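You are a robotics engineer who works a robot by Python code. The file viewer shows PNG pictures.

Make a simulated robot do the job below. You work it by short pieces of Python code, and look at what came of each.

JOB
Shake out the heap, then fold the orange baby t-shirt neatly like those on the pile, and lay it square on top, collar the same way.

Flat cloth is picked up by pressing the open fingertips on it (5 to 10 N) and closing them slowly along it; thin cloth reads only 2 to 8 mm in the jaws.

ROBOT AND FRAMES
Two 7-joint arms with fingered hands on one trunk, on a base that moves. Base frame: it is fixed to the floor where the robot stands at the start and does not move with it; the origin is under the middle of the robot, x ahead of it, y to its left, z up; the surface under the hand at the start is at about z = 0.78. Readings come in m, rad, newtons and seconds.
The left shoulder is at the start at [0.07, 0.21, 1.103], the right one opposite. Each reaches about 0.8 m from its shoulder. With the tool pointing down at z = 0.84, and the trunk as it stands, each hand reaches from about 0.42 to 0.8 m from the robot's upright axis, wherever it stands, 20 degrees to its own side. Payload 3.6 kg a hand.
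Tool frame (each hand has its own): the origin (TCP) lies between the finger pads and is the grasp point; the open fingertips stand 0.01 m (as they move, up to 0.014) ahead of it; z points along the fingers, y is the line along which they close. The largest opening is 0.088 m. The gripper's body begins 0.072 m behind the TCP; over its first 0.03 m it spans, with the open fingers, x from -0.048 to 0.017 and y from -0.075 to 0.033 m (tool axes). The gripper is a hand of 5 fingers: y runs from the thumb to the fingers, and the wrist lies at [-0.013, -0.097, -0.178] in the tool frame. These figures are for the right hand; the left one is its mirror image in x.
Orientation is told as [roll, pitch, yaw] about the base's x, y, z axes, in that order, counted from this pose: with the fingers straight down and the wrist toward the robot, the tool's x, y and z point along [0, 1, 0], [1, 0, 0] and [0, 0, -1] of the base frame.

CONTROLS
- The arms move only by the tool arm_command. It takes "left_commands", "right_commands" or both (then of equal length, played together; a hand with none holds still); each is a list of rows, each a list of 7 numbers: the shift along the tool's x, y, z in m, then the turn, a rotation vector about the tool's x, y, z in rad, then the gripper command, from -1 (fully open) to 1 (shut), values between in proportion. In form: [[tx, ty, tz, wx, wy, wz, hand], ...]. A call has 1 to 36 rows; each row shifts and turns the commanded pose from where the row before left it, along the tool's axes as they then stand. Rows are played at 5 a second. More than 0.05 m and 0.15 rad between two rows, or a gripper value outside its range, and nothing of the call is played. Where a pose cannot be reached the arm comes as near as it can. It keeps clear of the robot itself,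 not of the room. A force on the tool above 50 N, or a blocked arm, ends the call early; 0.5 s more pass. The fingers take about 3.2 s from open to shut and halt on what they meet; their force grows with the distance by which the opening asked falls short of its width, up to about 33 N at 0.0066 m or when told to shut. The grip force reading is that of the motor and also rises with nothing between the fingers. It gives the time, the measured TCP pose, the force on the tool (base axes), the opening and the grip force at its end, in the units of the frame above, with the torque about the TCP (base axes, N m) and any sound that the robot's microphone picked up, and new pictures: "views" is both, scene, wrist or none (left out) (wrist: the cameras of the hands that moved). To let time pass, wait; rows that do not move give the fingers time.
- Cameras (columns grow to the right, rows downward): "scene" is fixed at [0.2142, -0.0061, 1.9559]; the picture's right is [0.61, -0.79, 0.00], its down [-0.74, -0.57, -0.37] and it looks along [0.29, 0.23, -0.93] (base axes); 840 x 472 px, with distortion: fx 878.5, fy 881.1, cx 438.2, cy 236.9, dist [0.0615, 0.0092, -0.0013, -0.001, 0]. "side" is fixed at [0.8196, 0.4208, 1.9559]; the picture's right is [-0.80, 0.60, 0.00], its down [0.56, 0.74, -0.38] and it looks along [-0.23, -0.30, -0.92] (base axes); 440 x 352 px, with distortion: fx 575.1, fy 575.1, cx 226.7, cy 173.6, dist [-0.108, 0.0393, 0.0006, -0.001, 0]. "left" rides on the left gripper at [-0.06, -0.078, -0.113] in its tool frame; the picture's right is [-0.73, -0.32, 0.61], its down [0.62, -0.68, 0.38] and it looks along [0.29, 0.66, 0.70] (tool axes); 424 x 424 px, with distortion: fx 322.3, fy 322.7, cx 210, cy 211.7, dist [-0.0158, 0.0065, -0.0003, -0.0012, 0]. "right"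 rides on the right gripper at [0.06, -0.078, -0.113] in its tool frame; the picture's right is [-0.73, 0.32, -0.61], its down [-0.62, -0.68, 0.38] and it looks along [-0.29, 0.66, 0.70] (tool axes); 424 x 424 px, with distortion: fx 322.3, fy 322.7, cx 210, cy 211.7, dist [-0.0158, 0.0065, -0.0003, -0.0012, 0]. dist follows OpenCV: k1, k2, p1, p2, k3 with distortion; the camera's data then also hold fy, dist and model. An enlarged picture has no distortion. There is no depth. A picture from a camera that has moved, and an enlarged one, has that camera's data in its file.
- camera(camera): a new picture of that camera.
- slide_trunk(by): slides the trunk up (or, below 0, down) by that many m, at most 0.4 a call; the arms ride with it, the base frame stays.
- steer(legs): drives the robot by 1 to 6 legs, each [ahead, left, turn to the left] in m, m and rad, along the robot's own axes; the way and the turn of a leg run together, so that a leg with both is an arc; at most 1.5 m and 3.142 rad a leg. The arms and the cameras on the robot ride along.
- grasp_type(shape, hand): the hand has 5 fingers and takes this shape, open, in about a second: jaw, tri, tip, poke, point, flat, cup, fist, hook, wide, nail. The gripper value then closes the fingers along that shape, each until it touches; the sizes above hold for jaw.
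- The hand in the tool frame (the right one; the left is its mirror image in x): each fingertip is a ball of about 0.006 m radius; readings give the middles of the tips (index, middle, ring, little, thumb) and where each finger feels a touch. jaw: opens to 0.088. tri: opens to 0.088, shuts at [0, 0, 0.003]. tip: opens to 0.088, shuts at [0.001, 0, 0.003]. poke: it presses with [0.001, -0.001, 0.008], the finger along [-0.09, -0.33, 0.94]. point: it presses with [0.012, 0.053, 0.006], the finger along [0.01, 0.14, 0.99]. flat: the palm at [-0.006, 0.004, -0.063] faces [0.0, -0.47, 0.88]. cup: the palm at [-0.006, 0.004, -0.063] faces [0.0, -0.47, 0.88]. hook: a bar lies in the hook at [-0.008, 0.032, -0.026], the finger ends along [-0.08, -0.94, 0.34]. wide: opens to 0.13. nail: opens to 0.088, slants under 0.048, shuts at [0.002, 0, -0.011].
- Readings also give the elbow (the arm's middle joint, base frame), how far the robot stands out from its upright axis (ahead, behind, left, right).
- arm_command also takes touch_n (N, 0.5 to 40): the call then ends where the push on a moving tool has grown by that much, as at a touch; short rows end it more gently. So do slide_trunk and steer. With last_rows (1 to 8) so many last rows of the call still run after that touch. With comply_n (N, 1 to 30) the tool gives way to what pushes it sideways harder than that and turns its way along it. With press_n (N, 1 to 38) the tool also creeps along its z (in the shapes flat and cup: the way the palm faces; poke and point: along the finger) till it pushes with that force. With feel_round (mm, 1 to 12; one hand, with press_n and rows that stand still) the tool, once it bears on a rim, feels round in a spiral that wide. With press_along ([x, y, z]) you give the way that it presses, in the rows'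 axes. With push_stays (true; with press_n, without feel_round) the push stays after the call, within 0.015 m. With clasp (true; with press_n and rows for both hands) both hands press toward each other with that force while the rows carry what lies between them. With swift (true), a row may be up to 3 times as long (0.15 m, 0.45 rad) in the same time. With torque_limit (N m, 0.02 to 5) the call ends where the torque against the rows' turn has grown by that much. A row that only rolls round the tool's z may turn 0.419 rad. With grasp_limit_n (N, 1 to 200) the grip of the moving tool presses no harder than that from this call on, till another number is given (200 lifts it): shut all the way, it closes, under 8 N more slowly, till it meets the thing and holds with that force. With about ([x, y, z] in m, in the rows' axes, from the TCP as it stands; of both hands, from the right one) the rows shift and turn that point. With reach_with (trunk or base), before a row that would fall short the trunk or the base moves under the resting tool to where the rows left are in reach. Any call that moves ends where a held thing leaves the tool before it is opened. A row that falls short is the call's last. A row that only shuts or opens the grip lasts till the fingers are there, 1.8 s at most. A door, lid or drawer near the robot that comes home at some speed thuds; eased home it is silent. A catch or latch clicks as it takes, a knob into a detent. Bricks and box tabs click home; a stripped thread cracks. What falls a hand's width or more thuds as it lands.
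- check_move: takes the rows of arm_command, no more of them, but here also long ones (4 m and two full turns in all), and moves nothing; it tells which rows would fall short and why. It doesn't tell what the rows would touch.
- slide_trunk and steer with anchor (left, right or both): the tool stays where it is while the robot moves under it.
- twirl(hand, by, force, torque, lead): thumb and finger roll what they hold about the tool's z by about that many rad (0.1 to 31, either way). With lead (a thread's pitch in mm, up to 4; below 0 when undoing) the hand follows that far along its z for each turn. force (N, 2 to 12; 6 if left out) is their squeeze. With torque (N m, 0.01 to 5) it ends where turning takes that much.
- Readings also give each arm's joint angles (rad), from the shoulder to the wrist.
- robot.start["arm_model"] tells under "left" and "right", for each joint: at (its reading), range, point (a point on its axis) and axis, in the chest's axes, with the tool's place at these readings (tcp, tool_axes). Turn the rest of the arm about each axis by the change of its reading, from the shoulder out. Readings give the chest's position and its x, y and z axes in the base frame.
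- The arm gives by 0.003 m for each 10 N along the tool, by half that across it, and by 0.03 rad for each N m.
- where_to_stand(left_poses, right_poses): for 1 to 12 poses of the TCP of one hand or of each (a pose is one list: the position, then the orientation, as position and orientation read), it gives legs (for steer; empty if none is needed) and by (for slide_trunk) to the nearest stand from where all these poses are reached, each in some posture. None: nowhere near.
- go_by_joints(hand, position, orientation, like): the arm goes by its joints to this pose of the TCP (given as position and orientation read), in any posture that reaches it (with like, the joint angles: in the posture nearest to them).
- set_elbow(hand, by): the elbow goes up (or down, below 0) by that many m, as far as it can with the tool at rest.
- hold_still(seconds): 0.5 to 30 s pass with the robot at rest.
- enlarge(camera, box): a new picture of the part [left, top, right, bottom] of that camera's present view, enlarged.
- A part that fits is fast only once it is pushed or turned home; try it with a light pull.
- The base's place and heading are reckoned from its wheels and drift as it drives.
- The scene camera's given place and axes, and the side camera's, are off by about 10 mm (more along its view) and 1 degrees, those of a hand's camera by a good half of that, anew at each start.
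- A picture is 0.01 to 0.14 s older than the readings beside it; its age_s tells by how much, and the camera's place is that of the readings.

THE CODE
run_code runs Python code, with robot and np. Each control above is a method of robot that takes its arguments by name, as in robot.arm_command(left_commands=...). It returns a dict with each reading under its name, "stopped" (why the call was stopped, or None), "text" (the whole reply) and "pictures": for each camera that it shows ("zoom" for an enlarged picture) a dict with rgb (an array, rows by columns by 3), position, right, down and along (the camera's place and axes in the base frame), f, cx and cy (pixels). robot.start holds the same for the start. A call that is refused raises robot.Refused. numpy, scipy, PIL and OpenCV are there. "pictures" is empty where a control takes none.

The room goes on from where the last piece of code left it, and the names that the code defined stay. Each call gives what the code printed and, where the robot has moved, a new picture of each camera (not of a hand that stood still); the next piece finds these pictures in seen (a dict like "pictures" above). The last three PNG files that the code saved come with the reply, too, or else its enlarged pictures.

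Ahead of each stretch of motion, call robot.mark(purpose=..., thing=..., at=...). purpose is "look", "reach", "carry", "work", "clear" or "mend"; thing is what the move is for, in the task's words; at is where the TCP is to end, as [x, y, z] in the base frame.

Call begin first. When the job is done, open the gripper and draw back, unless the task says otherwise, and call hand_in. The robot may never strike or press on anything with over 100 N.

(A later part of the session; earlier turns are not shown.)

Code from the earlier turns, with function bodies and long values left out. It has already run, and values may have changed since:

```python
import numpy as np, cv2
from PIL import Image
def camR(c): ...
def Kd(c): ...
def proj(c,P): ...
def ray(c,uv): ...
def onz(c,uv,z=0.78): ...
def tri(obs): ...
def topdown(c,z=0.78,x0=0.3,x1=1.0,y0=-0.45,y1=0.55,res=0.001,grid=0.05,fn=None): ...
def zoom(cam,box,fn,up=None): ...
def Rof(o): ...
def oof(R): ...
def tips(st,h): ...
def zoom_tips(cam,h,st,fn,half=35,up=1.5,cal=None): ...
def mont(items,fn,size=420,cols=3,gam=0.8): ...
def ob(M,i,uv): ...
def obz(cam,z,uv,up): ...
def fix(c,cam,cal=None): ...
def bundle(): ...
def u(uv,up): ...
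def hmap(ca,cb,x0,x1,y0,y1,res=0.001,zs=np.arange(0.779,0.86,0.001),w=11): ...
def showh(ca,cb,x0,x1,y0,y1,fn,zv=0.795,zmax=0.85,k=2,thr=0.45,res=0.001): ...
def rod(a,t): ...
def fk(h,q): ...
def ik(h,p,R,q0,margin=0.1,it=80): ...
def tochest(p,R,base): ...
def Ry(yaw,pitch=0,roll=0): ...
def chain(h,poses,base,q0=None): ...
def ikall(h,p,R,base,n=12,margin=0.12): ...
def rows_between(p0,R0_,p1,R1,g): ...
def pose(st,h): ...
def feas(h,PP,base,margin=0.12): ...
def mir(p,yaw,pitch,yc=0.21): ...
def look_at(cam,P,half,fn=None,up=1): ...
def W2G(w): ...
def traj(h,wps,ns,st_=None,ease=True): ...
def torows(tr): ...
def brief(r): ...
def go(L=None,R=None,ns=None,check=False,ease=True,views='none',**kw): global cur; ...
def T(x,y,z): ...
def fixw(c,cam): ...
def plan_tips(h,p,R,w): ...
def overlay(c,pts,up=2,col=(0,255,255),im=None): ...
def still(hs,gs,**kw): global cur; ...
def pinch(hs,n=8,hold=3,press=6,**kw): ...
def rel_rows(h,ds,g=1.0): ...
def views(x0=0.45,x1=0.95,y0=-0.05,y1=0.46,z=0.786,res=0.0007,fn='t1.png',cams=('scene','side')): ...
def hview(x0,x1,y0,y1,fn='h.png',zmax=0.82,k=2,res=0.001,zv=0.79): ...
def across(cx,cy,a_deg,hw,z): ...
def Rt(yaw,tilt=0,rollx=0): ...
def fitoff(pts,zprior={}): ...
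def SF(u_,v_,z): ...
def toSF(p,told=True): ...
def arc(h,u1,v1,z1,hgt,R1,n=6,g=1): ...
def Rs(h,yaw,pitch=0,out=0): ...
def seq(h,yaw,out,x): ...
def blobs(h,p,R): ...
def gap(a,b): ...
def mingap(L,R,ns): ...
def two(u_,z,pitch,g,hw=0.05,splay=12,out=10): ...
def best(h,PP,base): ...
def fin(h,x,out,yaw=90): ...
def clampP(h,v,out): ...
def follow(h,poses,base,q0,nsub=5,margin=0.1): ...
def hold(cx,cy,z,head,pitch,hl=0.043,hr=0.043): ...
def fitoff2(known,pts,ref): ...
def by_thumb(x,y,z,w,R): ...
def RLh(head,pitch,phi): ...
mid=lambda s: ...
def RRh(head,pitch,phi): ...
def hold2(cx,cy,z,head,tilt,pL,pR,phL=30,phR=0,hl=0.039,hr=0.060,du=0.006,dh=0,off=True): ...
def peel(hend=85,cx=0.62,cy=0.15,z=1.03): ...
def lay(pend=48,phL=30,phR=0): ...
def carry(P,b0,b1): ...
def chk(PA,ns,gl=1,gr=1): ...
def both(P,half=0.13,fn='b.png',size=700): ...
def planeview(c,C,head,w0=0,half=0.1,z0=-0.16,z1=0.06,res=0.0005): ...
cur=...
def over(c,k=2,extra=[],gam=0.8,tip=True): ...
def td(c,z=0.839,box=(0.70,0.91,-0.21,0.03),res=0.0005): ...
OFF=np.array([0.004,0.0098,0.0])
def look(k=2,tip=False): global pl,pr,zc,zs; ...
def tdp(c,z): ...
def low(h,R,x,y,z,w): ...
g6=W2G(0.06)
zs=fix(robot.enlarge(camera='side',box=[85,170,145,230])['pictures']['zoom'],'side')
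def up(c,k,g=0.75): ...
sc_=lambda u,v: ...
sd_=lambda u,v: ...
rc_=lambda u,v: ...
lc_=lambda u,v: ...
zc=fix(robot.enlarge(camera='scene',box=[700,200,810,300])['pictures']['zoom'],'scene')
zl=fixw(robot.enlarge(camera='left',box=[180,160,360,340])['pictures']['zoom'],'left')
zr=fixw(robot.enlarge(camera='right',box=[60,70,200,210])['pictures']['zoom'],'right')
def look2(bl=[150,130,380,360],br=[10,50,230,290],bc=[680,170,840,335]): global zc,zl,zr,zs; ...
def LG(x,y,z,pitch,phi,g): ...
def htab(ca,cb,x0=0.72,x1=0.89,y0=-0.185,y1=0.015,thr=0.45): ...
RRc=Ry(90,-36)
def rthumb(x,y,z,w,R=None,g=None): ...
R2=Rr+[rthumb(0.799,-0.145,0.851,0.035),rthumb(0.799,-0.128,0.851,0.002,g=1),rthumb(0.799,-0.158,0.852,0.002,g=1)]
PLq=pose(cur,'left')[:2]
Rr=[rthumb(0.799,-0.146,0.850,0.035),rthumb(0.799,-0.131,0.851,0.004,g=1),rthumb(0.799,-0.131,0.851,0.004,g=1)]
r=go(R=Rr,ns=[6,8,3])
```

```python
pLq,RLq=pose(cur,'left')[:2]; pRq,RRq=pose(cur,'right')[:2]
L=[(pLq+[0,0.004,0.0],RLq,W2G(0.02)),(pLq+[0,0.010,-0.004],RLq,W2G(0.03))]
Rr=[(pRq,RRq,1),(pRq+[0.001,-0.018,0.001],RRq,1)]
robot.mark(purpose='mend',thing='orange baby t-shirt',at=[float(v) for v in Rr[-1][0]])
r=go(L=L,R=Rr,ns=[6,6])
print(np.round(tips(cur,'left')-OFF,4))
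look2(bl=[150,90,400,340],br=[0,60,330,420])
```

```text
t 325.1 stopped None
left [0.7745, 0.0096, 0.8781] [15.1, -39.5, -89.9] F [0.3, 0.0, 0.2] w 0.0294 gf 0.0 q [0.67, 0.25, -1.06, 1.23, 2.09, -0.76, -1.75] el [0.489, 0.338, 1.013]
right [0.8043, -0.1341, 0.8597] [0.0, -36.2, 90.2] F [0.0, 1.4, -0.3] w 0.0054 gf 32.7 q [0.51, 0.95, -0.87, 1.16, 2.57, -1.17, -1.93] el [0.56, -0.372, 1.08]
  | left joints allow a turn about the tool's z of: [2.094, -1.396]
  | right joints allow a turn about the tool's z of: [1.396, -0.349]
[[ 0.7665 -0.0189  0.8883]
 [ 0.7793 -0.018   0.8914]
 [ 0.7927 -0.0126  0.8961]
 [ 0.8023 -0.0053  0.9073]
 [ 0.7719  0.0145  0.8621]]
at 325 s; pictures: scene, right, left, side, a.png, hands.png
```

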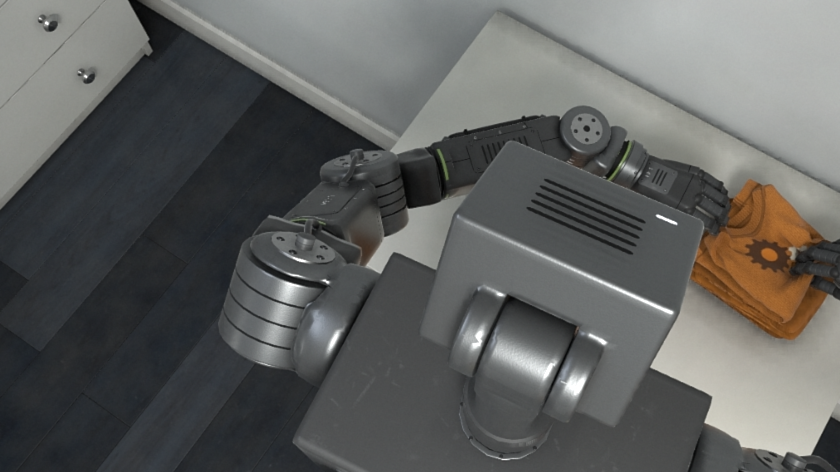

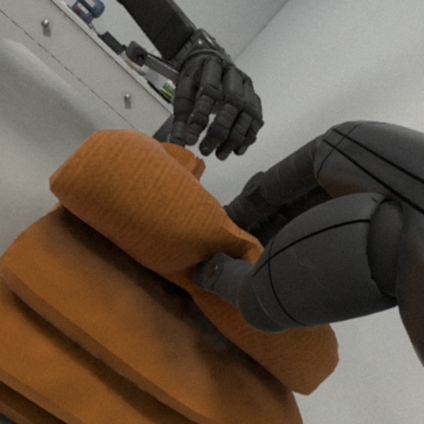

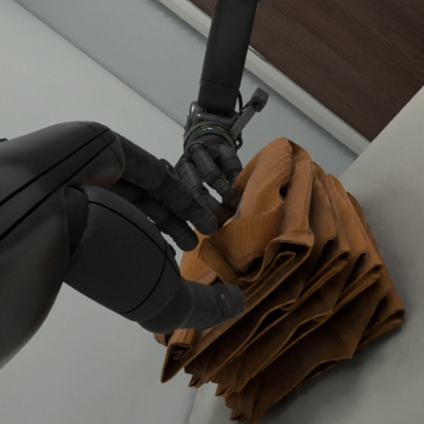

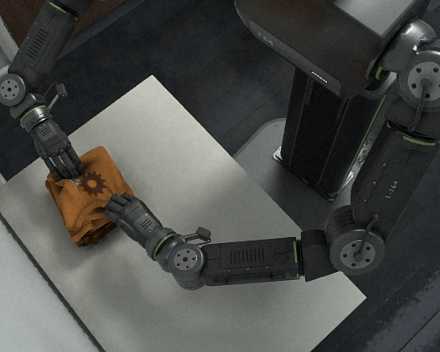

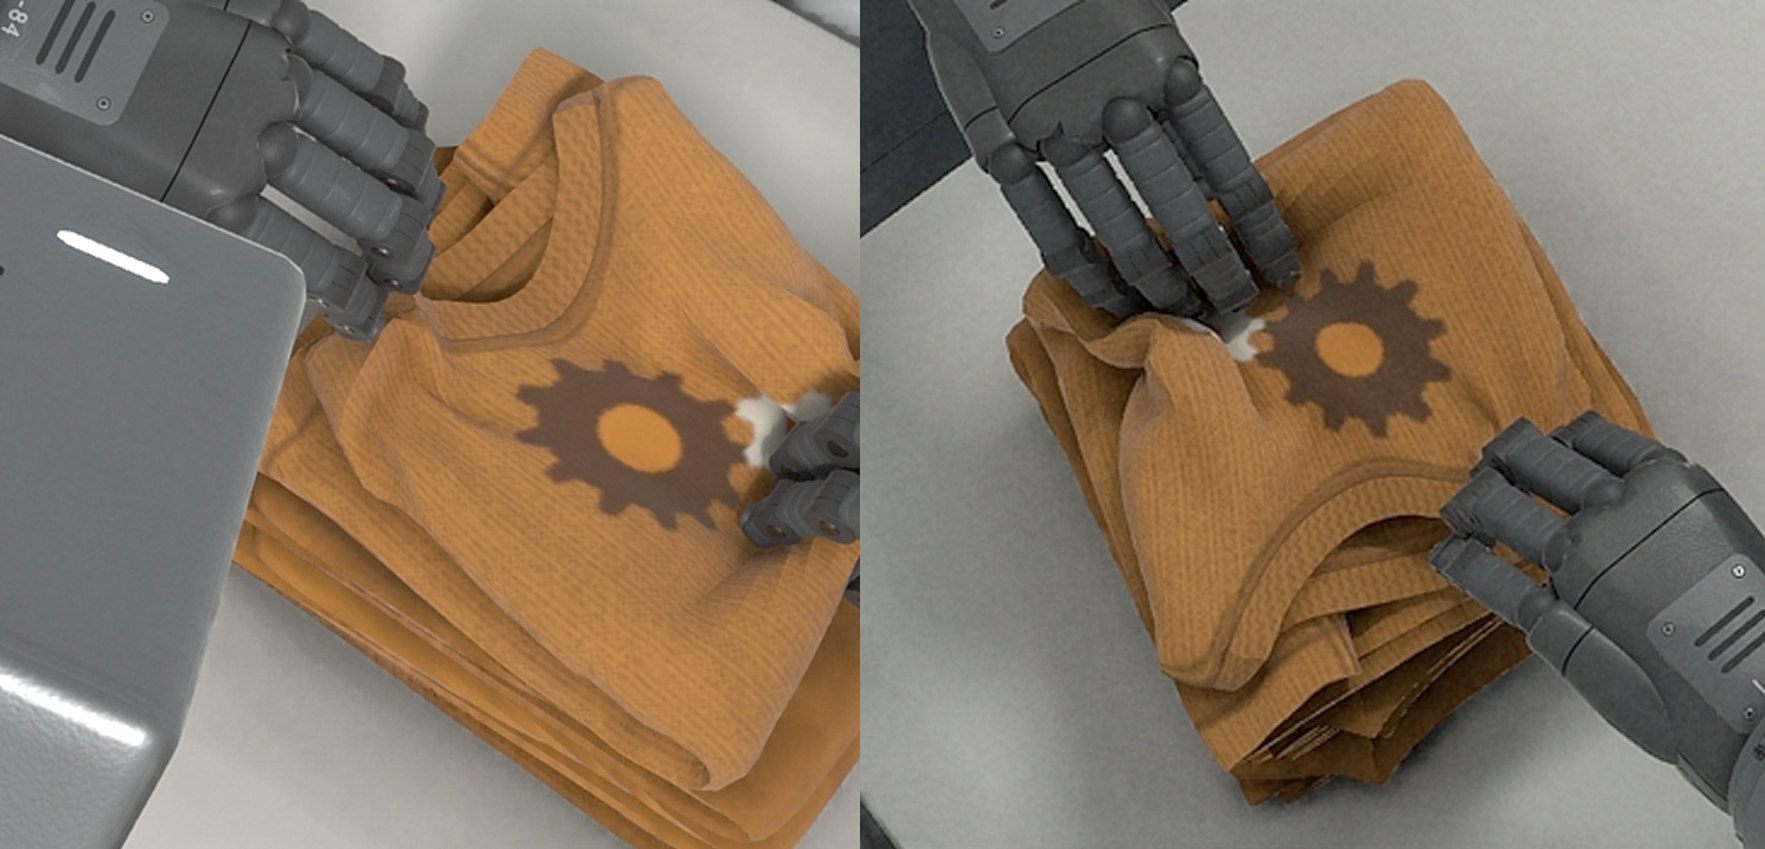

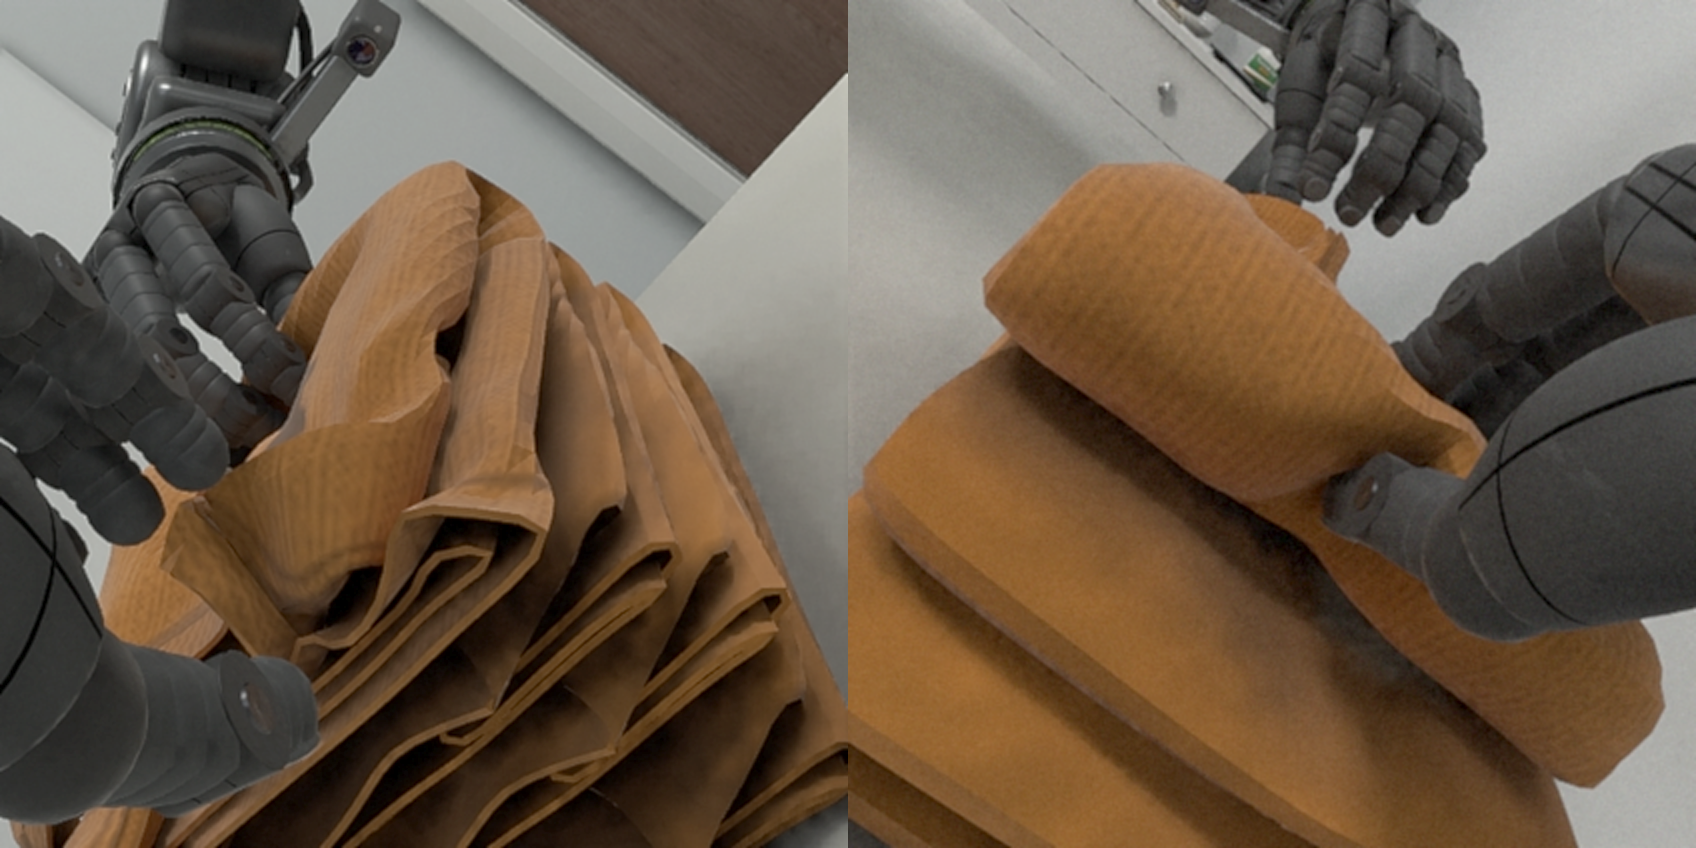

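```python
Image.fromarray(np.vstack([np.hstack([tdp(c,z) for c in(zc,zs)]) for z in(0.858,0.878)])).save('b.png')
H,Q=htab(zc,zs,thr=0.5)
cA=lambda u,v:(zc,((u+int(round(zc['rgb'].shape[1]*1.8))//2-430+0.5)/1.8-0.5,(v+0.5)/1.8-0.5))
cB=lambda u,v:(zs,((u-860+80+0.5)/2.42-0.5,(v+0.5)/2.42-0.5))
lc_=lambda u,v:(zl,(u/2,v/2)); rc_=lambda u,v:(zr,((u-848)/2,v/2))
for nm,o in dict(tipseam=[cA(415,320),lc_(195,497)],tipfree=[cA(417,293),lc_(163,565)],Rsh=[cA(640,78),cB(1175,680)],hemR=[cA(540,48),cB(1232,772)],gear=[cA(640,437),cB(1350,350)],foldL=[cA(715,790),cB(1415,80)],foldL2=[cA(715,790),rc_(987,305)],foldR=[cB(1025,300),rc_(1660,700)],buckle=[cA(840,335),cB(1160,318)]).items():
    p,e=tri(o); print(nm,np.round(p,4),np.round(e,4))
```

```text
y    10    0  -10  -20  -30  -40  -50  -60  -70  -80  -90 -100 -110 -120 -130 -140 -150 -160 -170 -180
0.885    3    1    -   22   13   22   22   39   21   18   14    6    4   -1   -1    -    -    -    -   -3
0.875    3    0    -   21   19   21    -    -    -    -    -    8   39    4    1    0    -    -    -   10
0.865   11    -    -   23   21   31   20   -4    -    -    -    -    -   66   59   56    -    -    -   23
0.855    -    -    -   29   25   33   36   15   -3    -    -    -   18   33    -    -    -    -    -    -
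0.845    -    -   56   33   25   28   38   38   40   42    -   45   37   34    -   46    -    -    -    -
0.835   34    -    -   17   20   26   28   32   25   45   49   50   49   47   46   47    -    -    -   19
0.825    -    -    -    -   17   23   25   28   27   42   39   36   51   50   18   46    -    -    -    -
0.815    -    -    -   62   14   23   23   26   27   30   30   32   32   33    -   35   38    -    -    -
0.805    -    -    -    -   60   24   25   29   30   32   33   32   28   26    -    -   42    -    -    -
0.795    -   -3    -    -    -   27   29   32   32   35   35   32   27   24    -    -    -   47   47   44
0.785   41    -    -    -    -    -   30   32   33   35   33   32   31   28   30    -    -    -   48   50
0.775    -    -    -    -    -    -   32   33   35   37   36   36   35   35   43   38    -    -    5   50
0.765    -    -   35    -    -    -   33   35   36   38   39   39   37   39   41   -4    -    -    9   19
0.755    -    -    -   63   58    -   36   37   38   39   39   40   41   41   47    -    -    -   11   13
0.745    -    -    -    -    -    -   25   29   -4   39   40   41   42   44   45    -    -    -   12    -
0.735    -    -    -    -    -    -    -   28   27   -1   56   52   66   66    -    -    -    -    -    -
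0.725    -    -    -    -   44   11    6    -    -    -   -4   55   66   66    -    -    -    -    -   31
tipseam [ 0.7784 -0.0281  0.8822] [0.0001 0.0001]
tipfree [ 0.7884 -0.0239  0.879 ] [0.0016 0.0016]
Rsh [ 0.8821 -0.0388  0.8647] [0.0007 0.0007]
hemR [ 0.8843 -0.0135  0.8469] [0.0009 0.0009]
gear [ 0.7906 -0.0896  0.8726] [0.0001 0.0001]
foldL [ 0.728  -0.1544  0.8616] [0.0024 0.0024]
foldL2 [ 0.7297 -0.1543  0.851 ] [0.0015 0.0015]
foldR [ 0.8585 -0.162   0.8701] [0.0018 0.0018]
buckle [ 0.8281 -0.1136  0.9047] [0.0012 0.0012]
at 325 s; pictures: b.png
```

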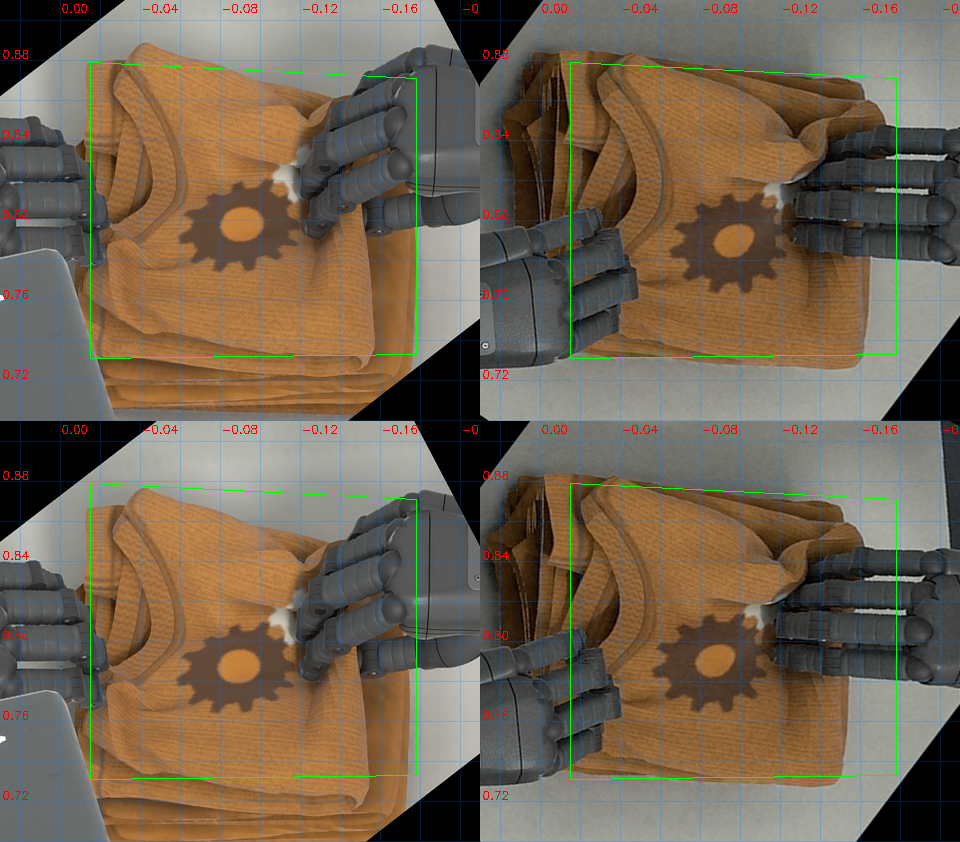

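```python
def lfing(x,y,z,w,pitch,phi):
    R=RLh(90,pitch,phi); return (T(x,y,z)-R@np.array([0.009,w/2+0.006,0.003]),R,W2G(w))   # by the middle fingertip
pRq,RRq=pose(cur,'right')[:2]
L=[lfing(0.776,-0.030,0.908,0.05,-30,10),lfing(0.772,-0.066,0.900,0.08,-18,5),lfing(0.772,-0.072,0.879,0.085,-15,4)]
Rr=[(pRq+[0.001,-0.010,0],RRq,1),(pRq+[0.002,-0.016,0],RRq,1),(pRq+[0.002,-0.016,0],RRq,1)]
ns=[4,6,4]
Ls=L+[lfing(0.771,-0.05,0.870,0.085,-15,4),lfing(0.770,-0.01,0.866,0.085,-15,4)]
go(L=Ls,R=Rr+[Rr[-1]]*2,ns=ns+[4,7],check=True); print(mingap(L,Rr,ns))
robot.mark(purpose='mend',thing='orange baby t-shirt',at=[float(v) for v in L[-1][0]])
r=go(L=L,R=Rr,ns=ns)
print(np.round(tips(cur,'left')-OFF,4))
look2(bl=[150,90,424,400],br=[0,60,330,420])
```

```text
left max step [0.008 0.056]
right max step [0.003 0.   ]
every row is in reach
left fingertips at the last pose, as now bent (base frame): [[0.76, 0.026, 0.858], [0.774, 0.026, 0.859], [0.788, 0.027, 0.862], [0.8, 0.028, 0.873], [0.765, 0.066, 0.847]]
right fingertips at the last pose, as now bent (base frame): [[0.801, -0.137, 0.864], [0.816, -0.139, 0.864], [0.829, -0.144, 0.863], [0.842, -0.151, 0.872], [0.805, -0.15, 0.859]]
0.085
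t 328.5 stopped None
left [0.7664, -0.0148, 0.8685] [3.7, -15.3, -90.1] F [-0.3, -0.6, 0.7] w 0.0843 gf 0.1 q [1.0, 0.16, -1.44, 1.21, 1.8, -0.78, -1.14] el [0.555, 0.321, 1.079]
right [0.8059, -0.1501, 0.8597] [0.0, -36.1, 90.2] F [0.7, 1.2, -0.3] w 0.0054 gf 32.8 q [0.5, 0.96, -0.86, 1.12, 2.57, -1.22, -1.94] el [0.559, -0.374, 1.082]
  | left joints allow a turn about the tool's z of: [0.873, -0.349]
  | right joints allow a turn about the tool's z of: [1.396, -0.349]
[[ 0.7571 -0.0706  0.8771]
 [ 0.7734 -0.0718  0.8779]
 [ 0.7855 -0.0712  0.8833]
 [ 0.7977 -0.0656  0.8972]
 [ 0.7625  0.0221  0.8538]]
at 329 s; pictures: scene, right, left, side, a.png, hands.png
```

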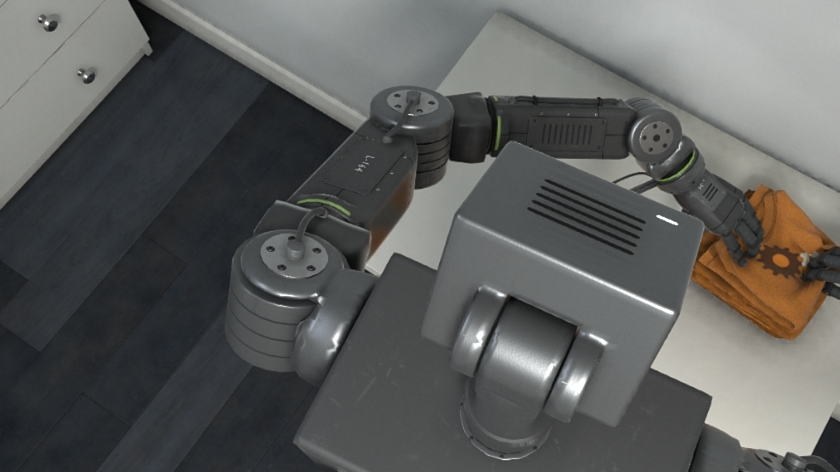

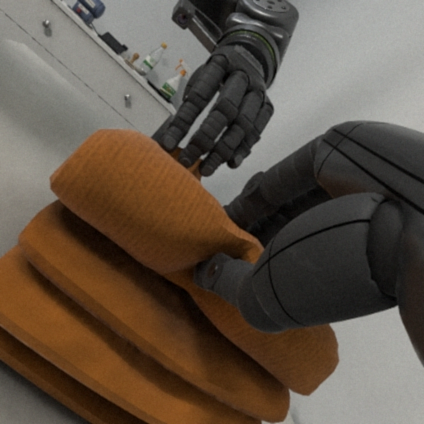

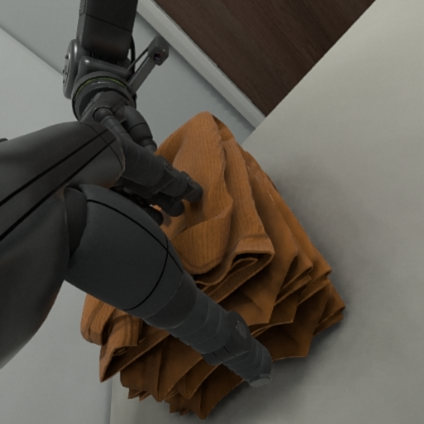

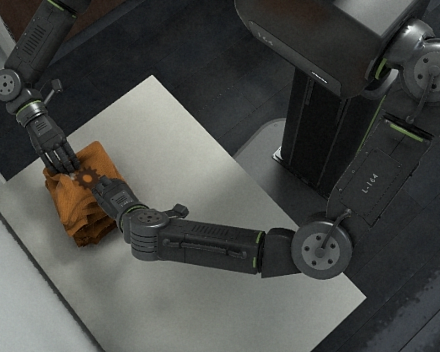

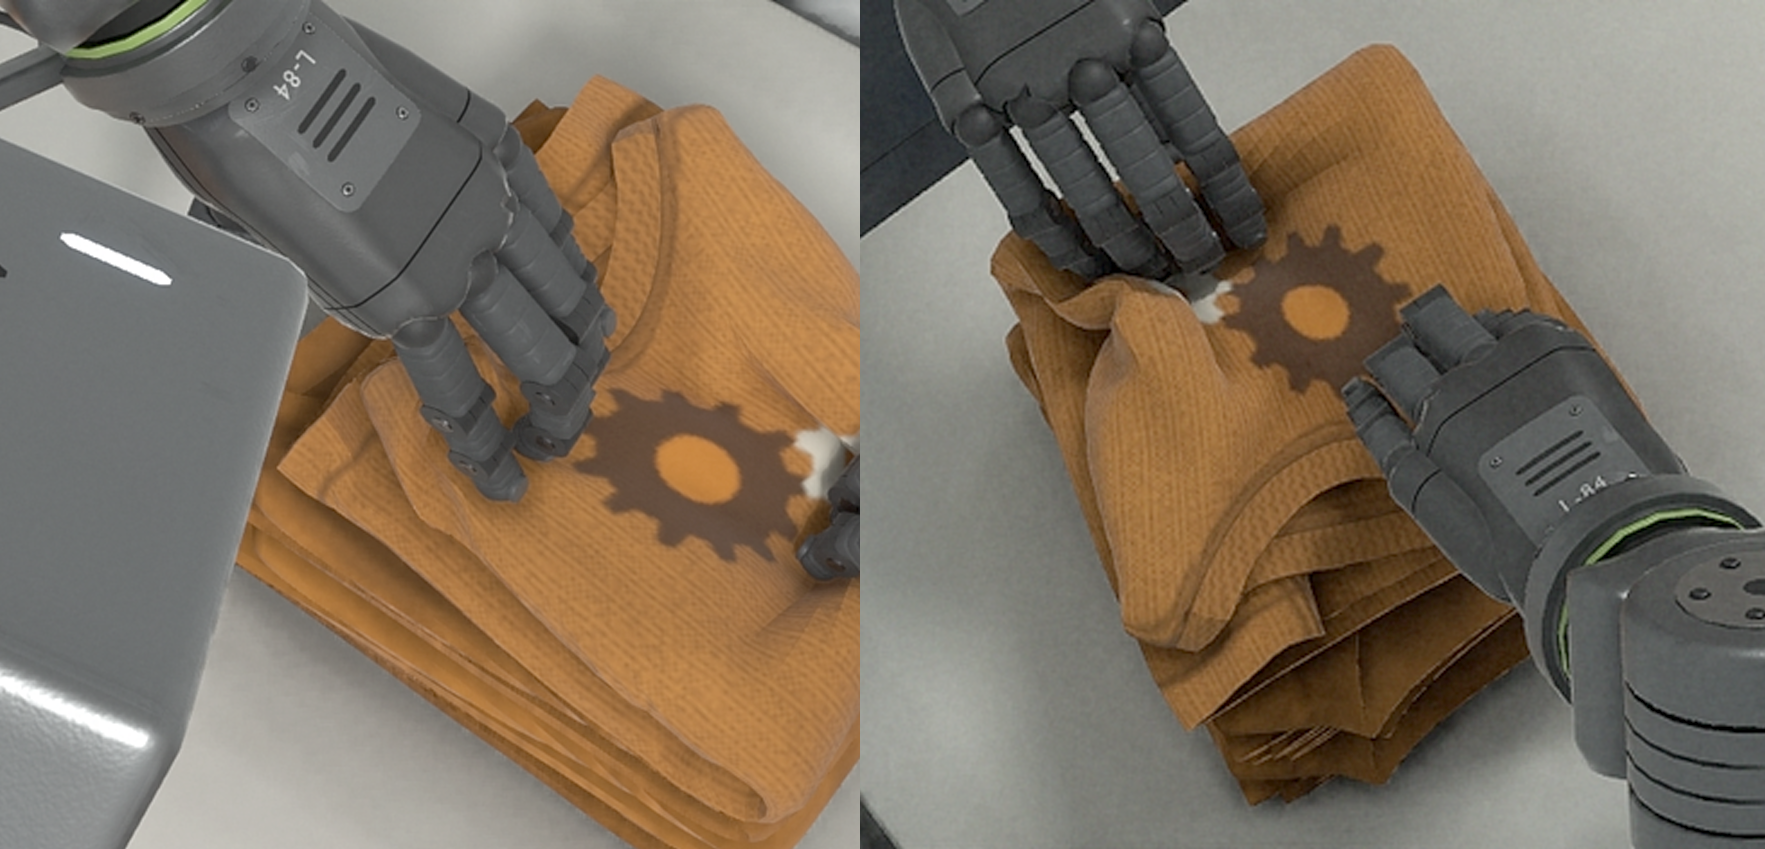

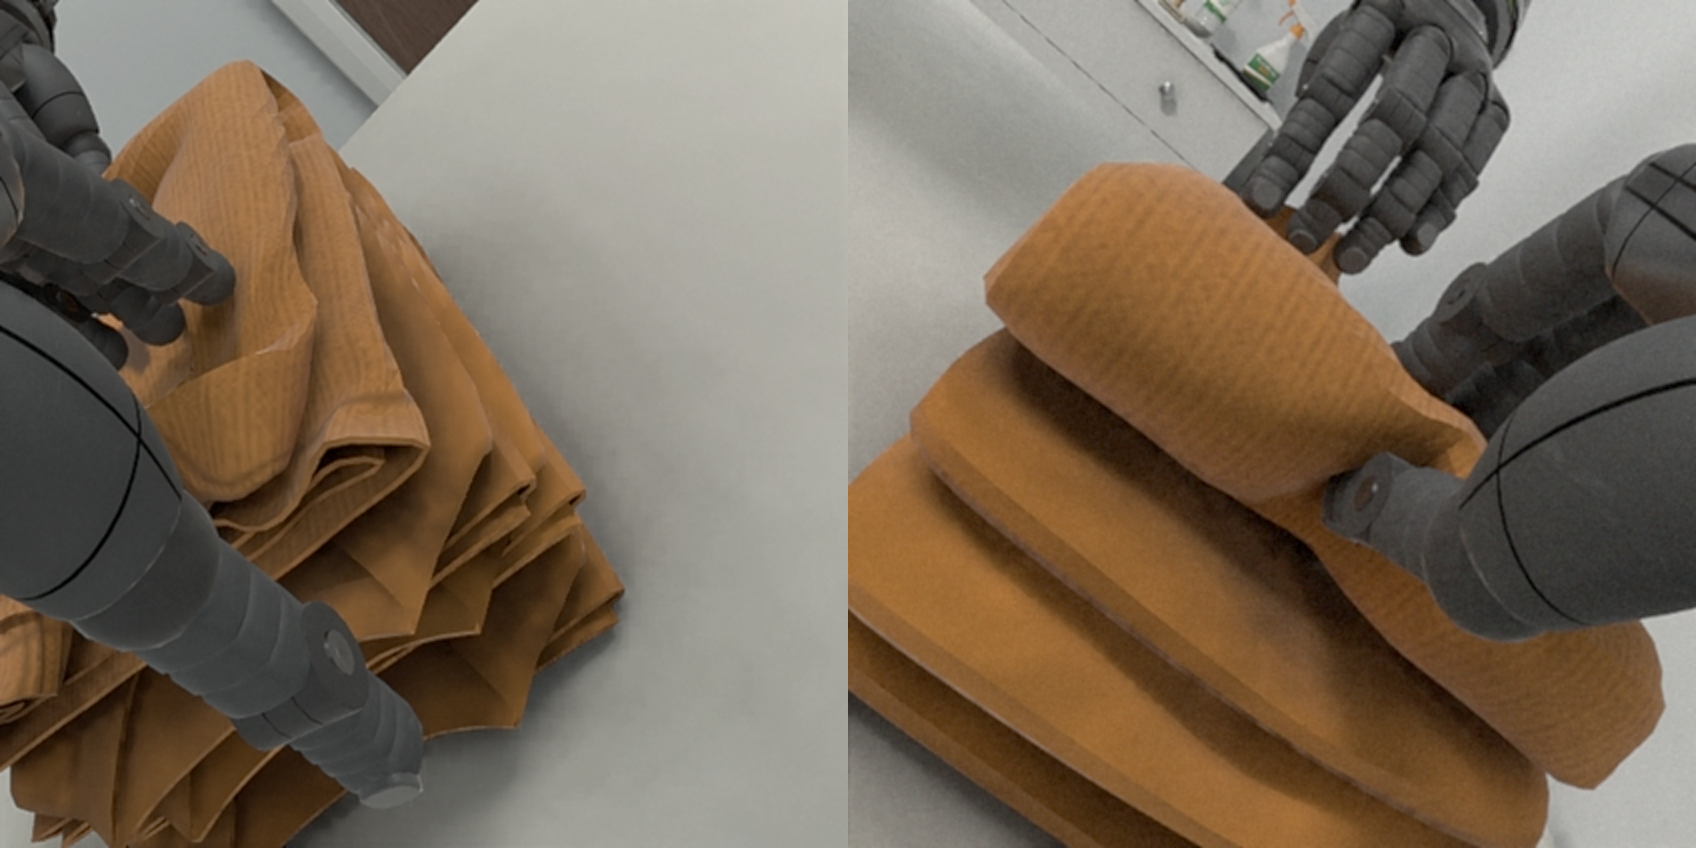

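```python
L=[lfing(0.772,-0.052,0.874,0.085,-15,4),lfing(0.771,-0.028,0.868,0.085,-15,4)]
robot.mark(purpose='mend',thing='collar of the orange baby t-shirt',at=[float(v) for v in L[-1][0]])
r=go(L=L,ns=[5,6])
print(np.round(tips(cur,'left')-OFF,4))
look2(bl=[130,90,400,380],br=[0,60,330,420])
```

```text
t 331.5 stopped None
left [0.7663, 0.0292, 0.8579] [4.1, -15.0, -90.2] F [0.2, -0.8, 0.8] w 0.0843 gf 0.1 q [0.98, 0.26, -1.43, 1.24, 1.86, -0.8, -1.23] el [0.544, 0.349, 1.077]
right [0.8059, -0.15, 0.8597] [0.0, -36.1, 90.2] F [0.6, 1.0, -0.2] w 0.0054 gf 33.2 q [0.5, 0.96, -0.86, 1.12, 2.57, -1.22, -1.94] el [0.559, -0.374, 1.082]
  | left joints allow a turn about the tool's z of: [0.873, -0.349]
[[ 0.7569 -0.0266  0.8662]
 [ 0.7732 -0.0279  0.8671]
 [ 0.7853 -0.0272  0.8726]
 [ 0.7974 -0.0218  0.8866]
 [ 0.7625  0.0661  0.8434]]
at 332 s; pictures: scene, left, side, a.png, hands.png
```

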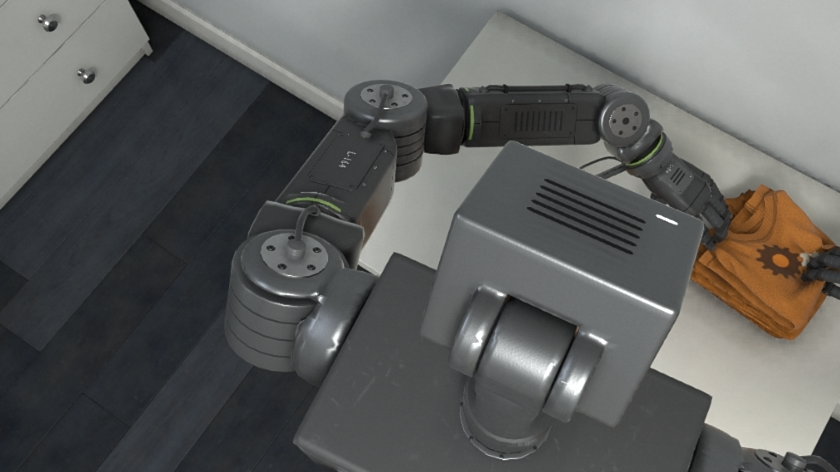

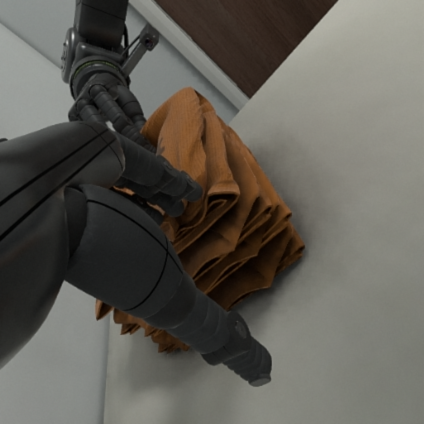

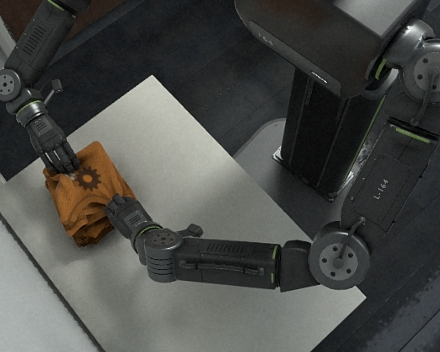

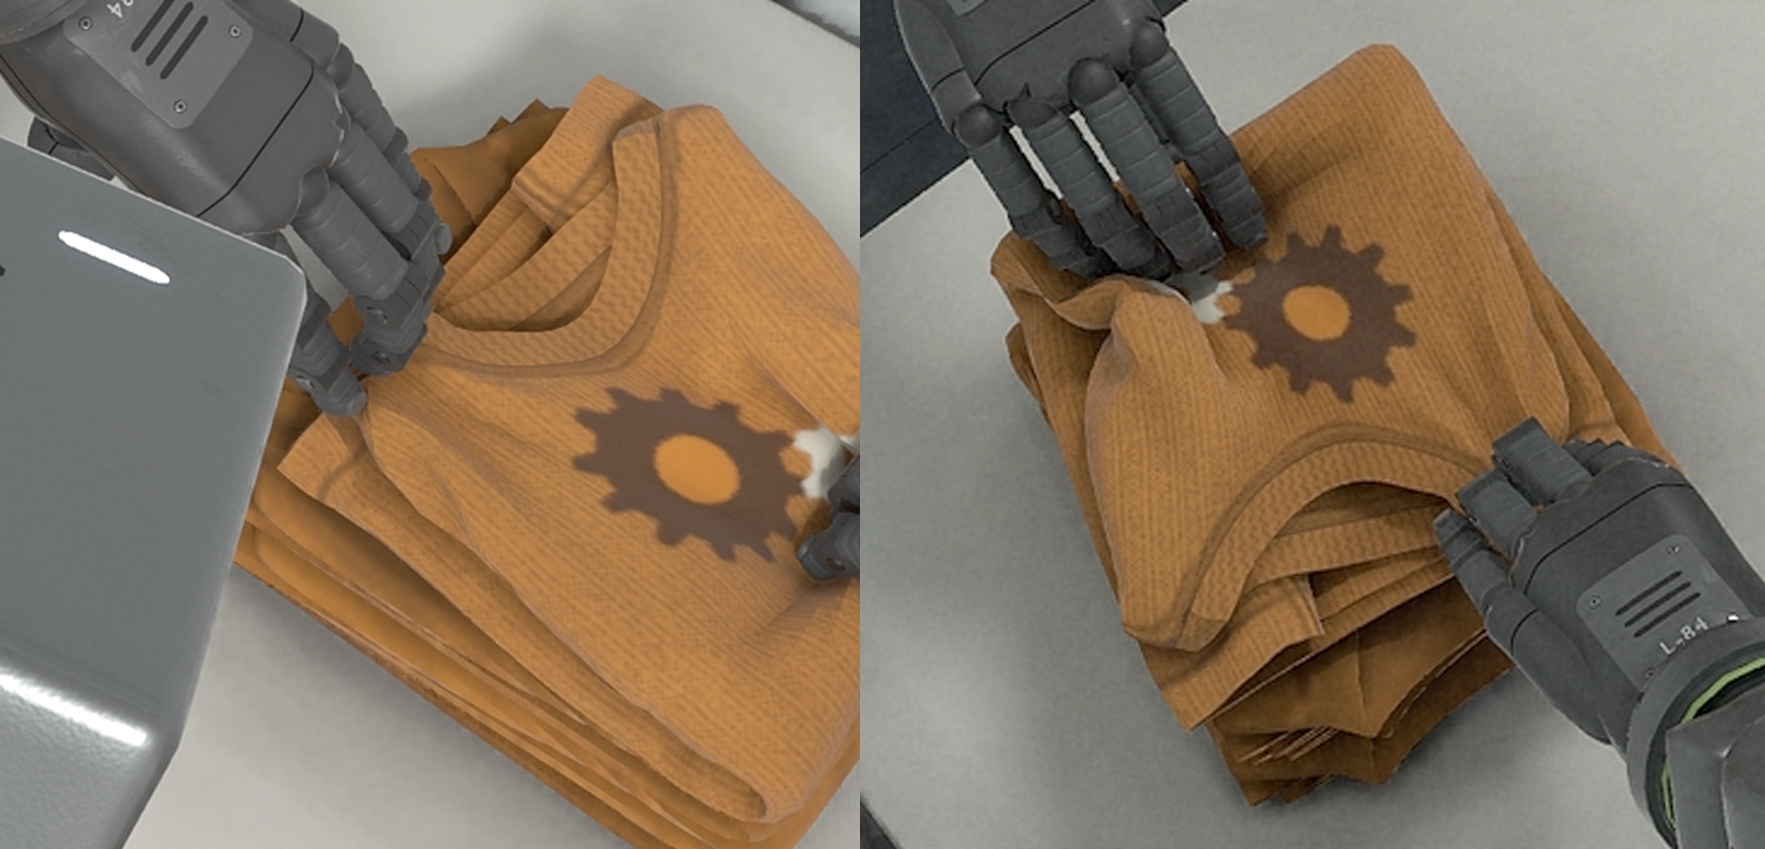

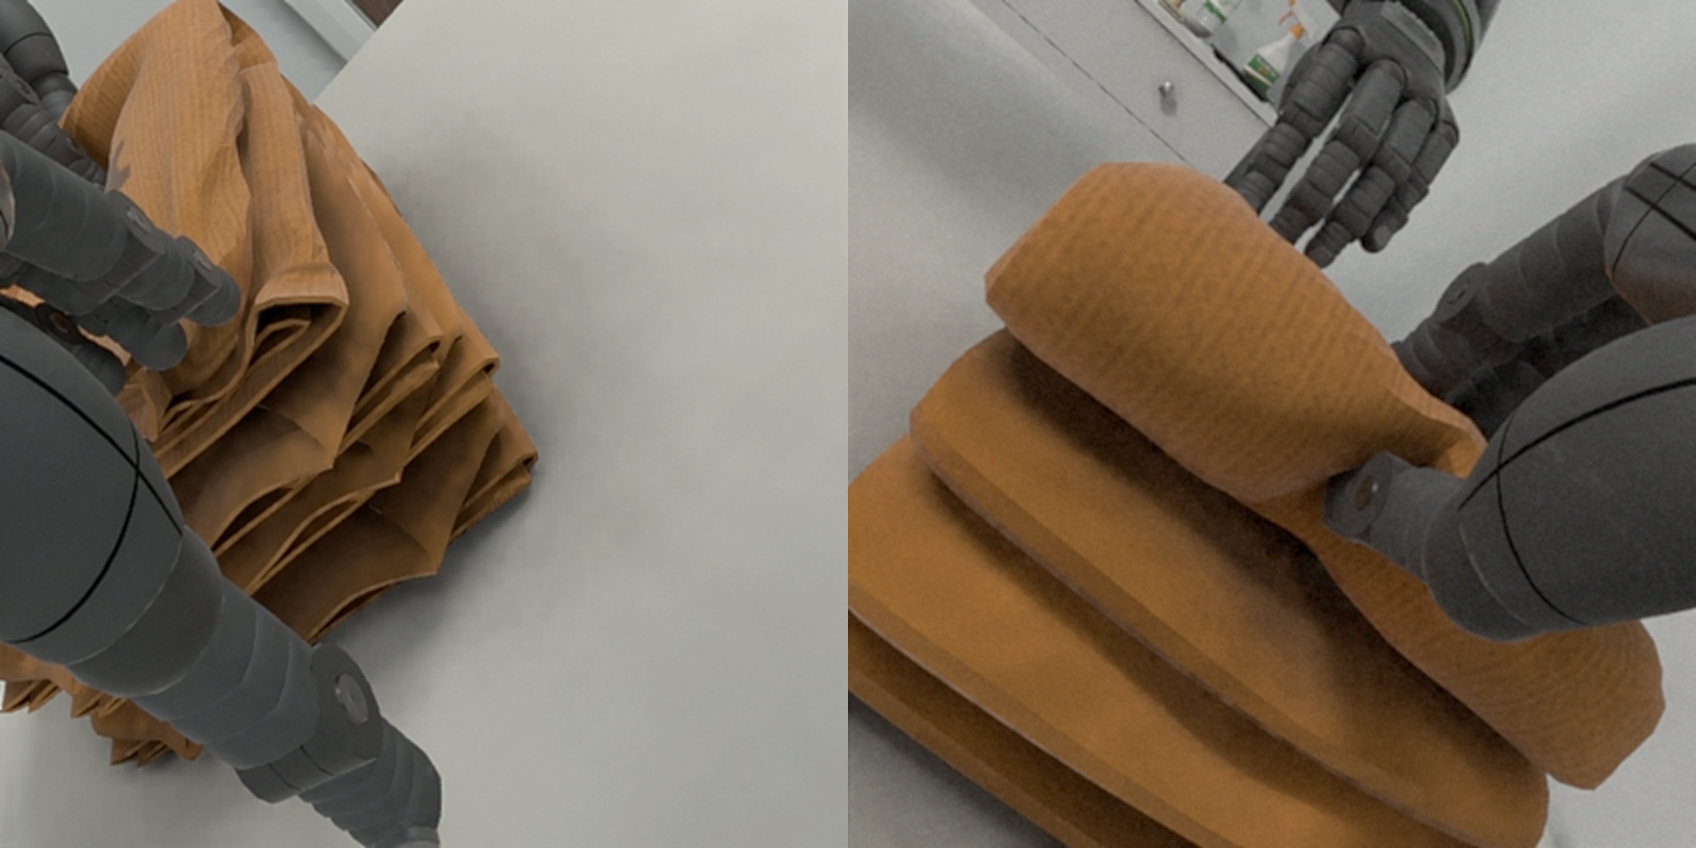

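```python
L=[lfing(0.770,-0.015,0.863,0.085,-15,4),lfing(0.770,0.002,0.864,0.085,-15,4),lfing(0.785,0.000,0.895,0.085,-15,5),lfing(0.835,-0.055,0.925,0.085,-15,8),lfing(0.856,-0.085,0.915,0.085,-13,8)]
ns=[3,3,4,6,4]
go(L=L+[lfing(0.857,-0.085,0.875,0.085,-13,8),lfing(0.855,-0.03,0.865,0.085,-13,8)],ns=ns+[4,6],check=True)
PRq=pose(cur,'right')[:2]; print([round(gap(w[:2],PRq),3) for w in L])
```

```text
left max step [0.016 0.012]
every row is in reach
left fingertips at the last pose, as now bent (base frame): [[0.845, -0.019, 0.862], [0.86, -0.02, 0.864], [0.872, -0.02, 0.87], [0.883, -0.014, 0.885], [0.85, 0.075, 0.843]]
[np.float64(0.142), np.float64(0.159), np.float64(0.158), np.float64(0.11), np.float64(0.079)]
at 334 s; pictures: scene, side
```

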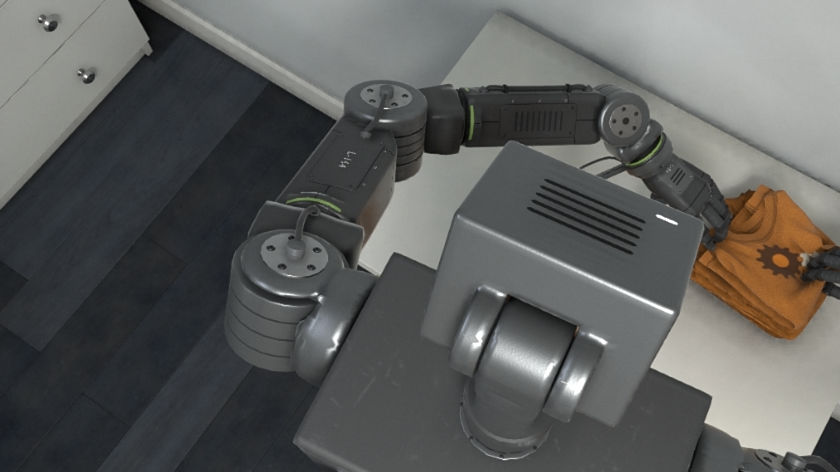

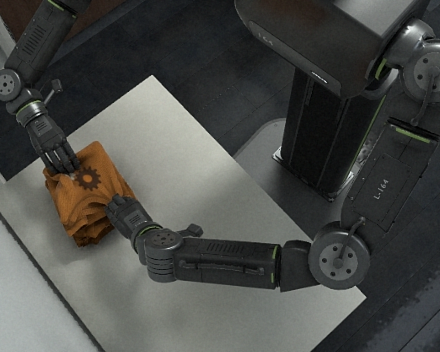

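```python
robot.mark(purpose='mend',thing='collar of the orange baby t-shirt',at=[float(v) for v in L[2][0]])
r=go(L=L[:3],ns=[3,4,5])
look2(bl=[130,90,400,380],br=[0,60,330,420])
```

```text
t 336.6 stopped None
left [0.7791, 0.0568, 0.8847] [4.7, -15.0, -89.8] F [0.0, -0.4, 0.2] w 0.0843 gf 0.1 q [1.02, 0.31, -1.38, 1.28, 1.87, -0.86, -1.22] el [0.543, 0.368, 1.089]
right [0.8059, -0.15, 0.8597] [0.0, -36.1, 90.2] F [0.4, 0.9, -0.3] w 0.0054 gf 33.2 q [0.5, 0.96, -0.86, 1.12, 2.57, -1.22, -1.94] el [0.559, -0.374, 1.082]
  | left joints allow a turn about the tool's z of: [0.873, -0.349]
at 337 s; pictures: scene, left, side, a.png, hands.png
```

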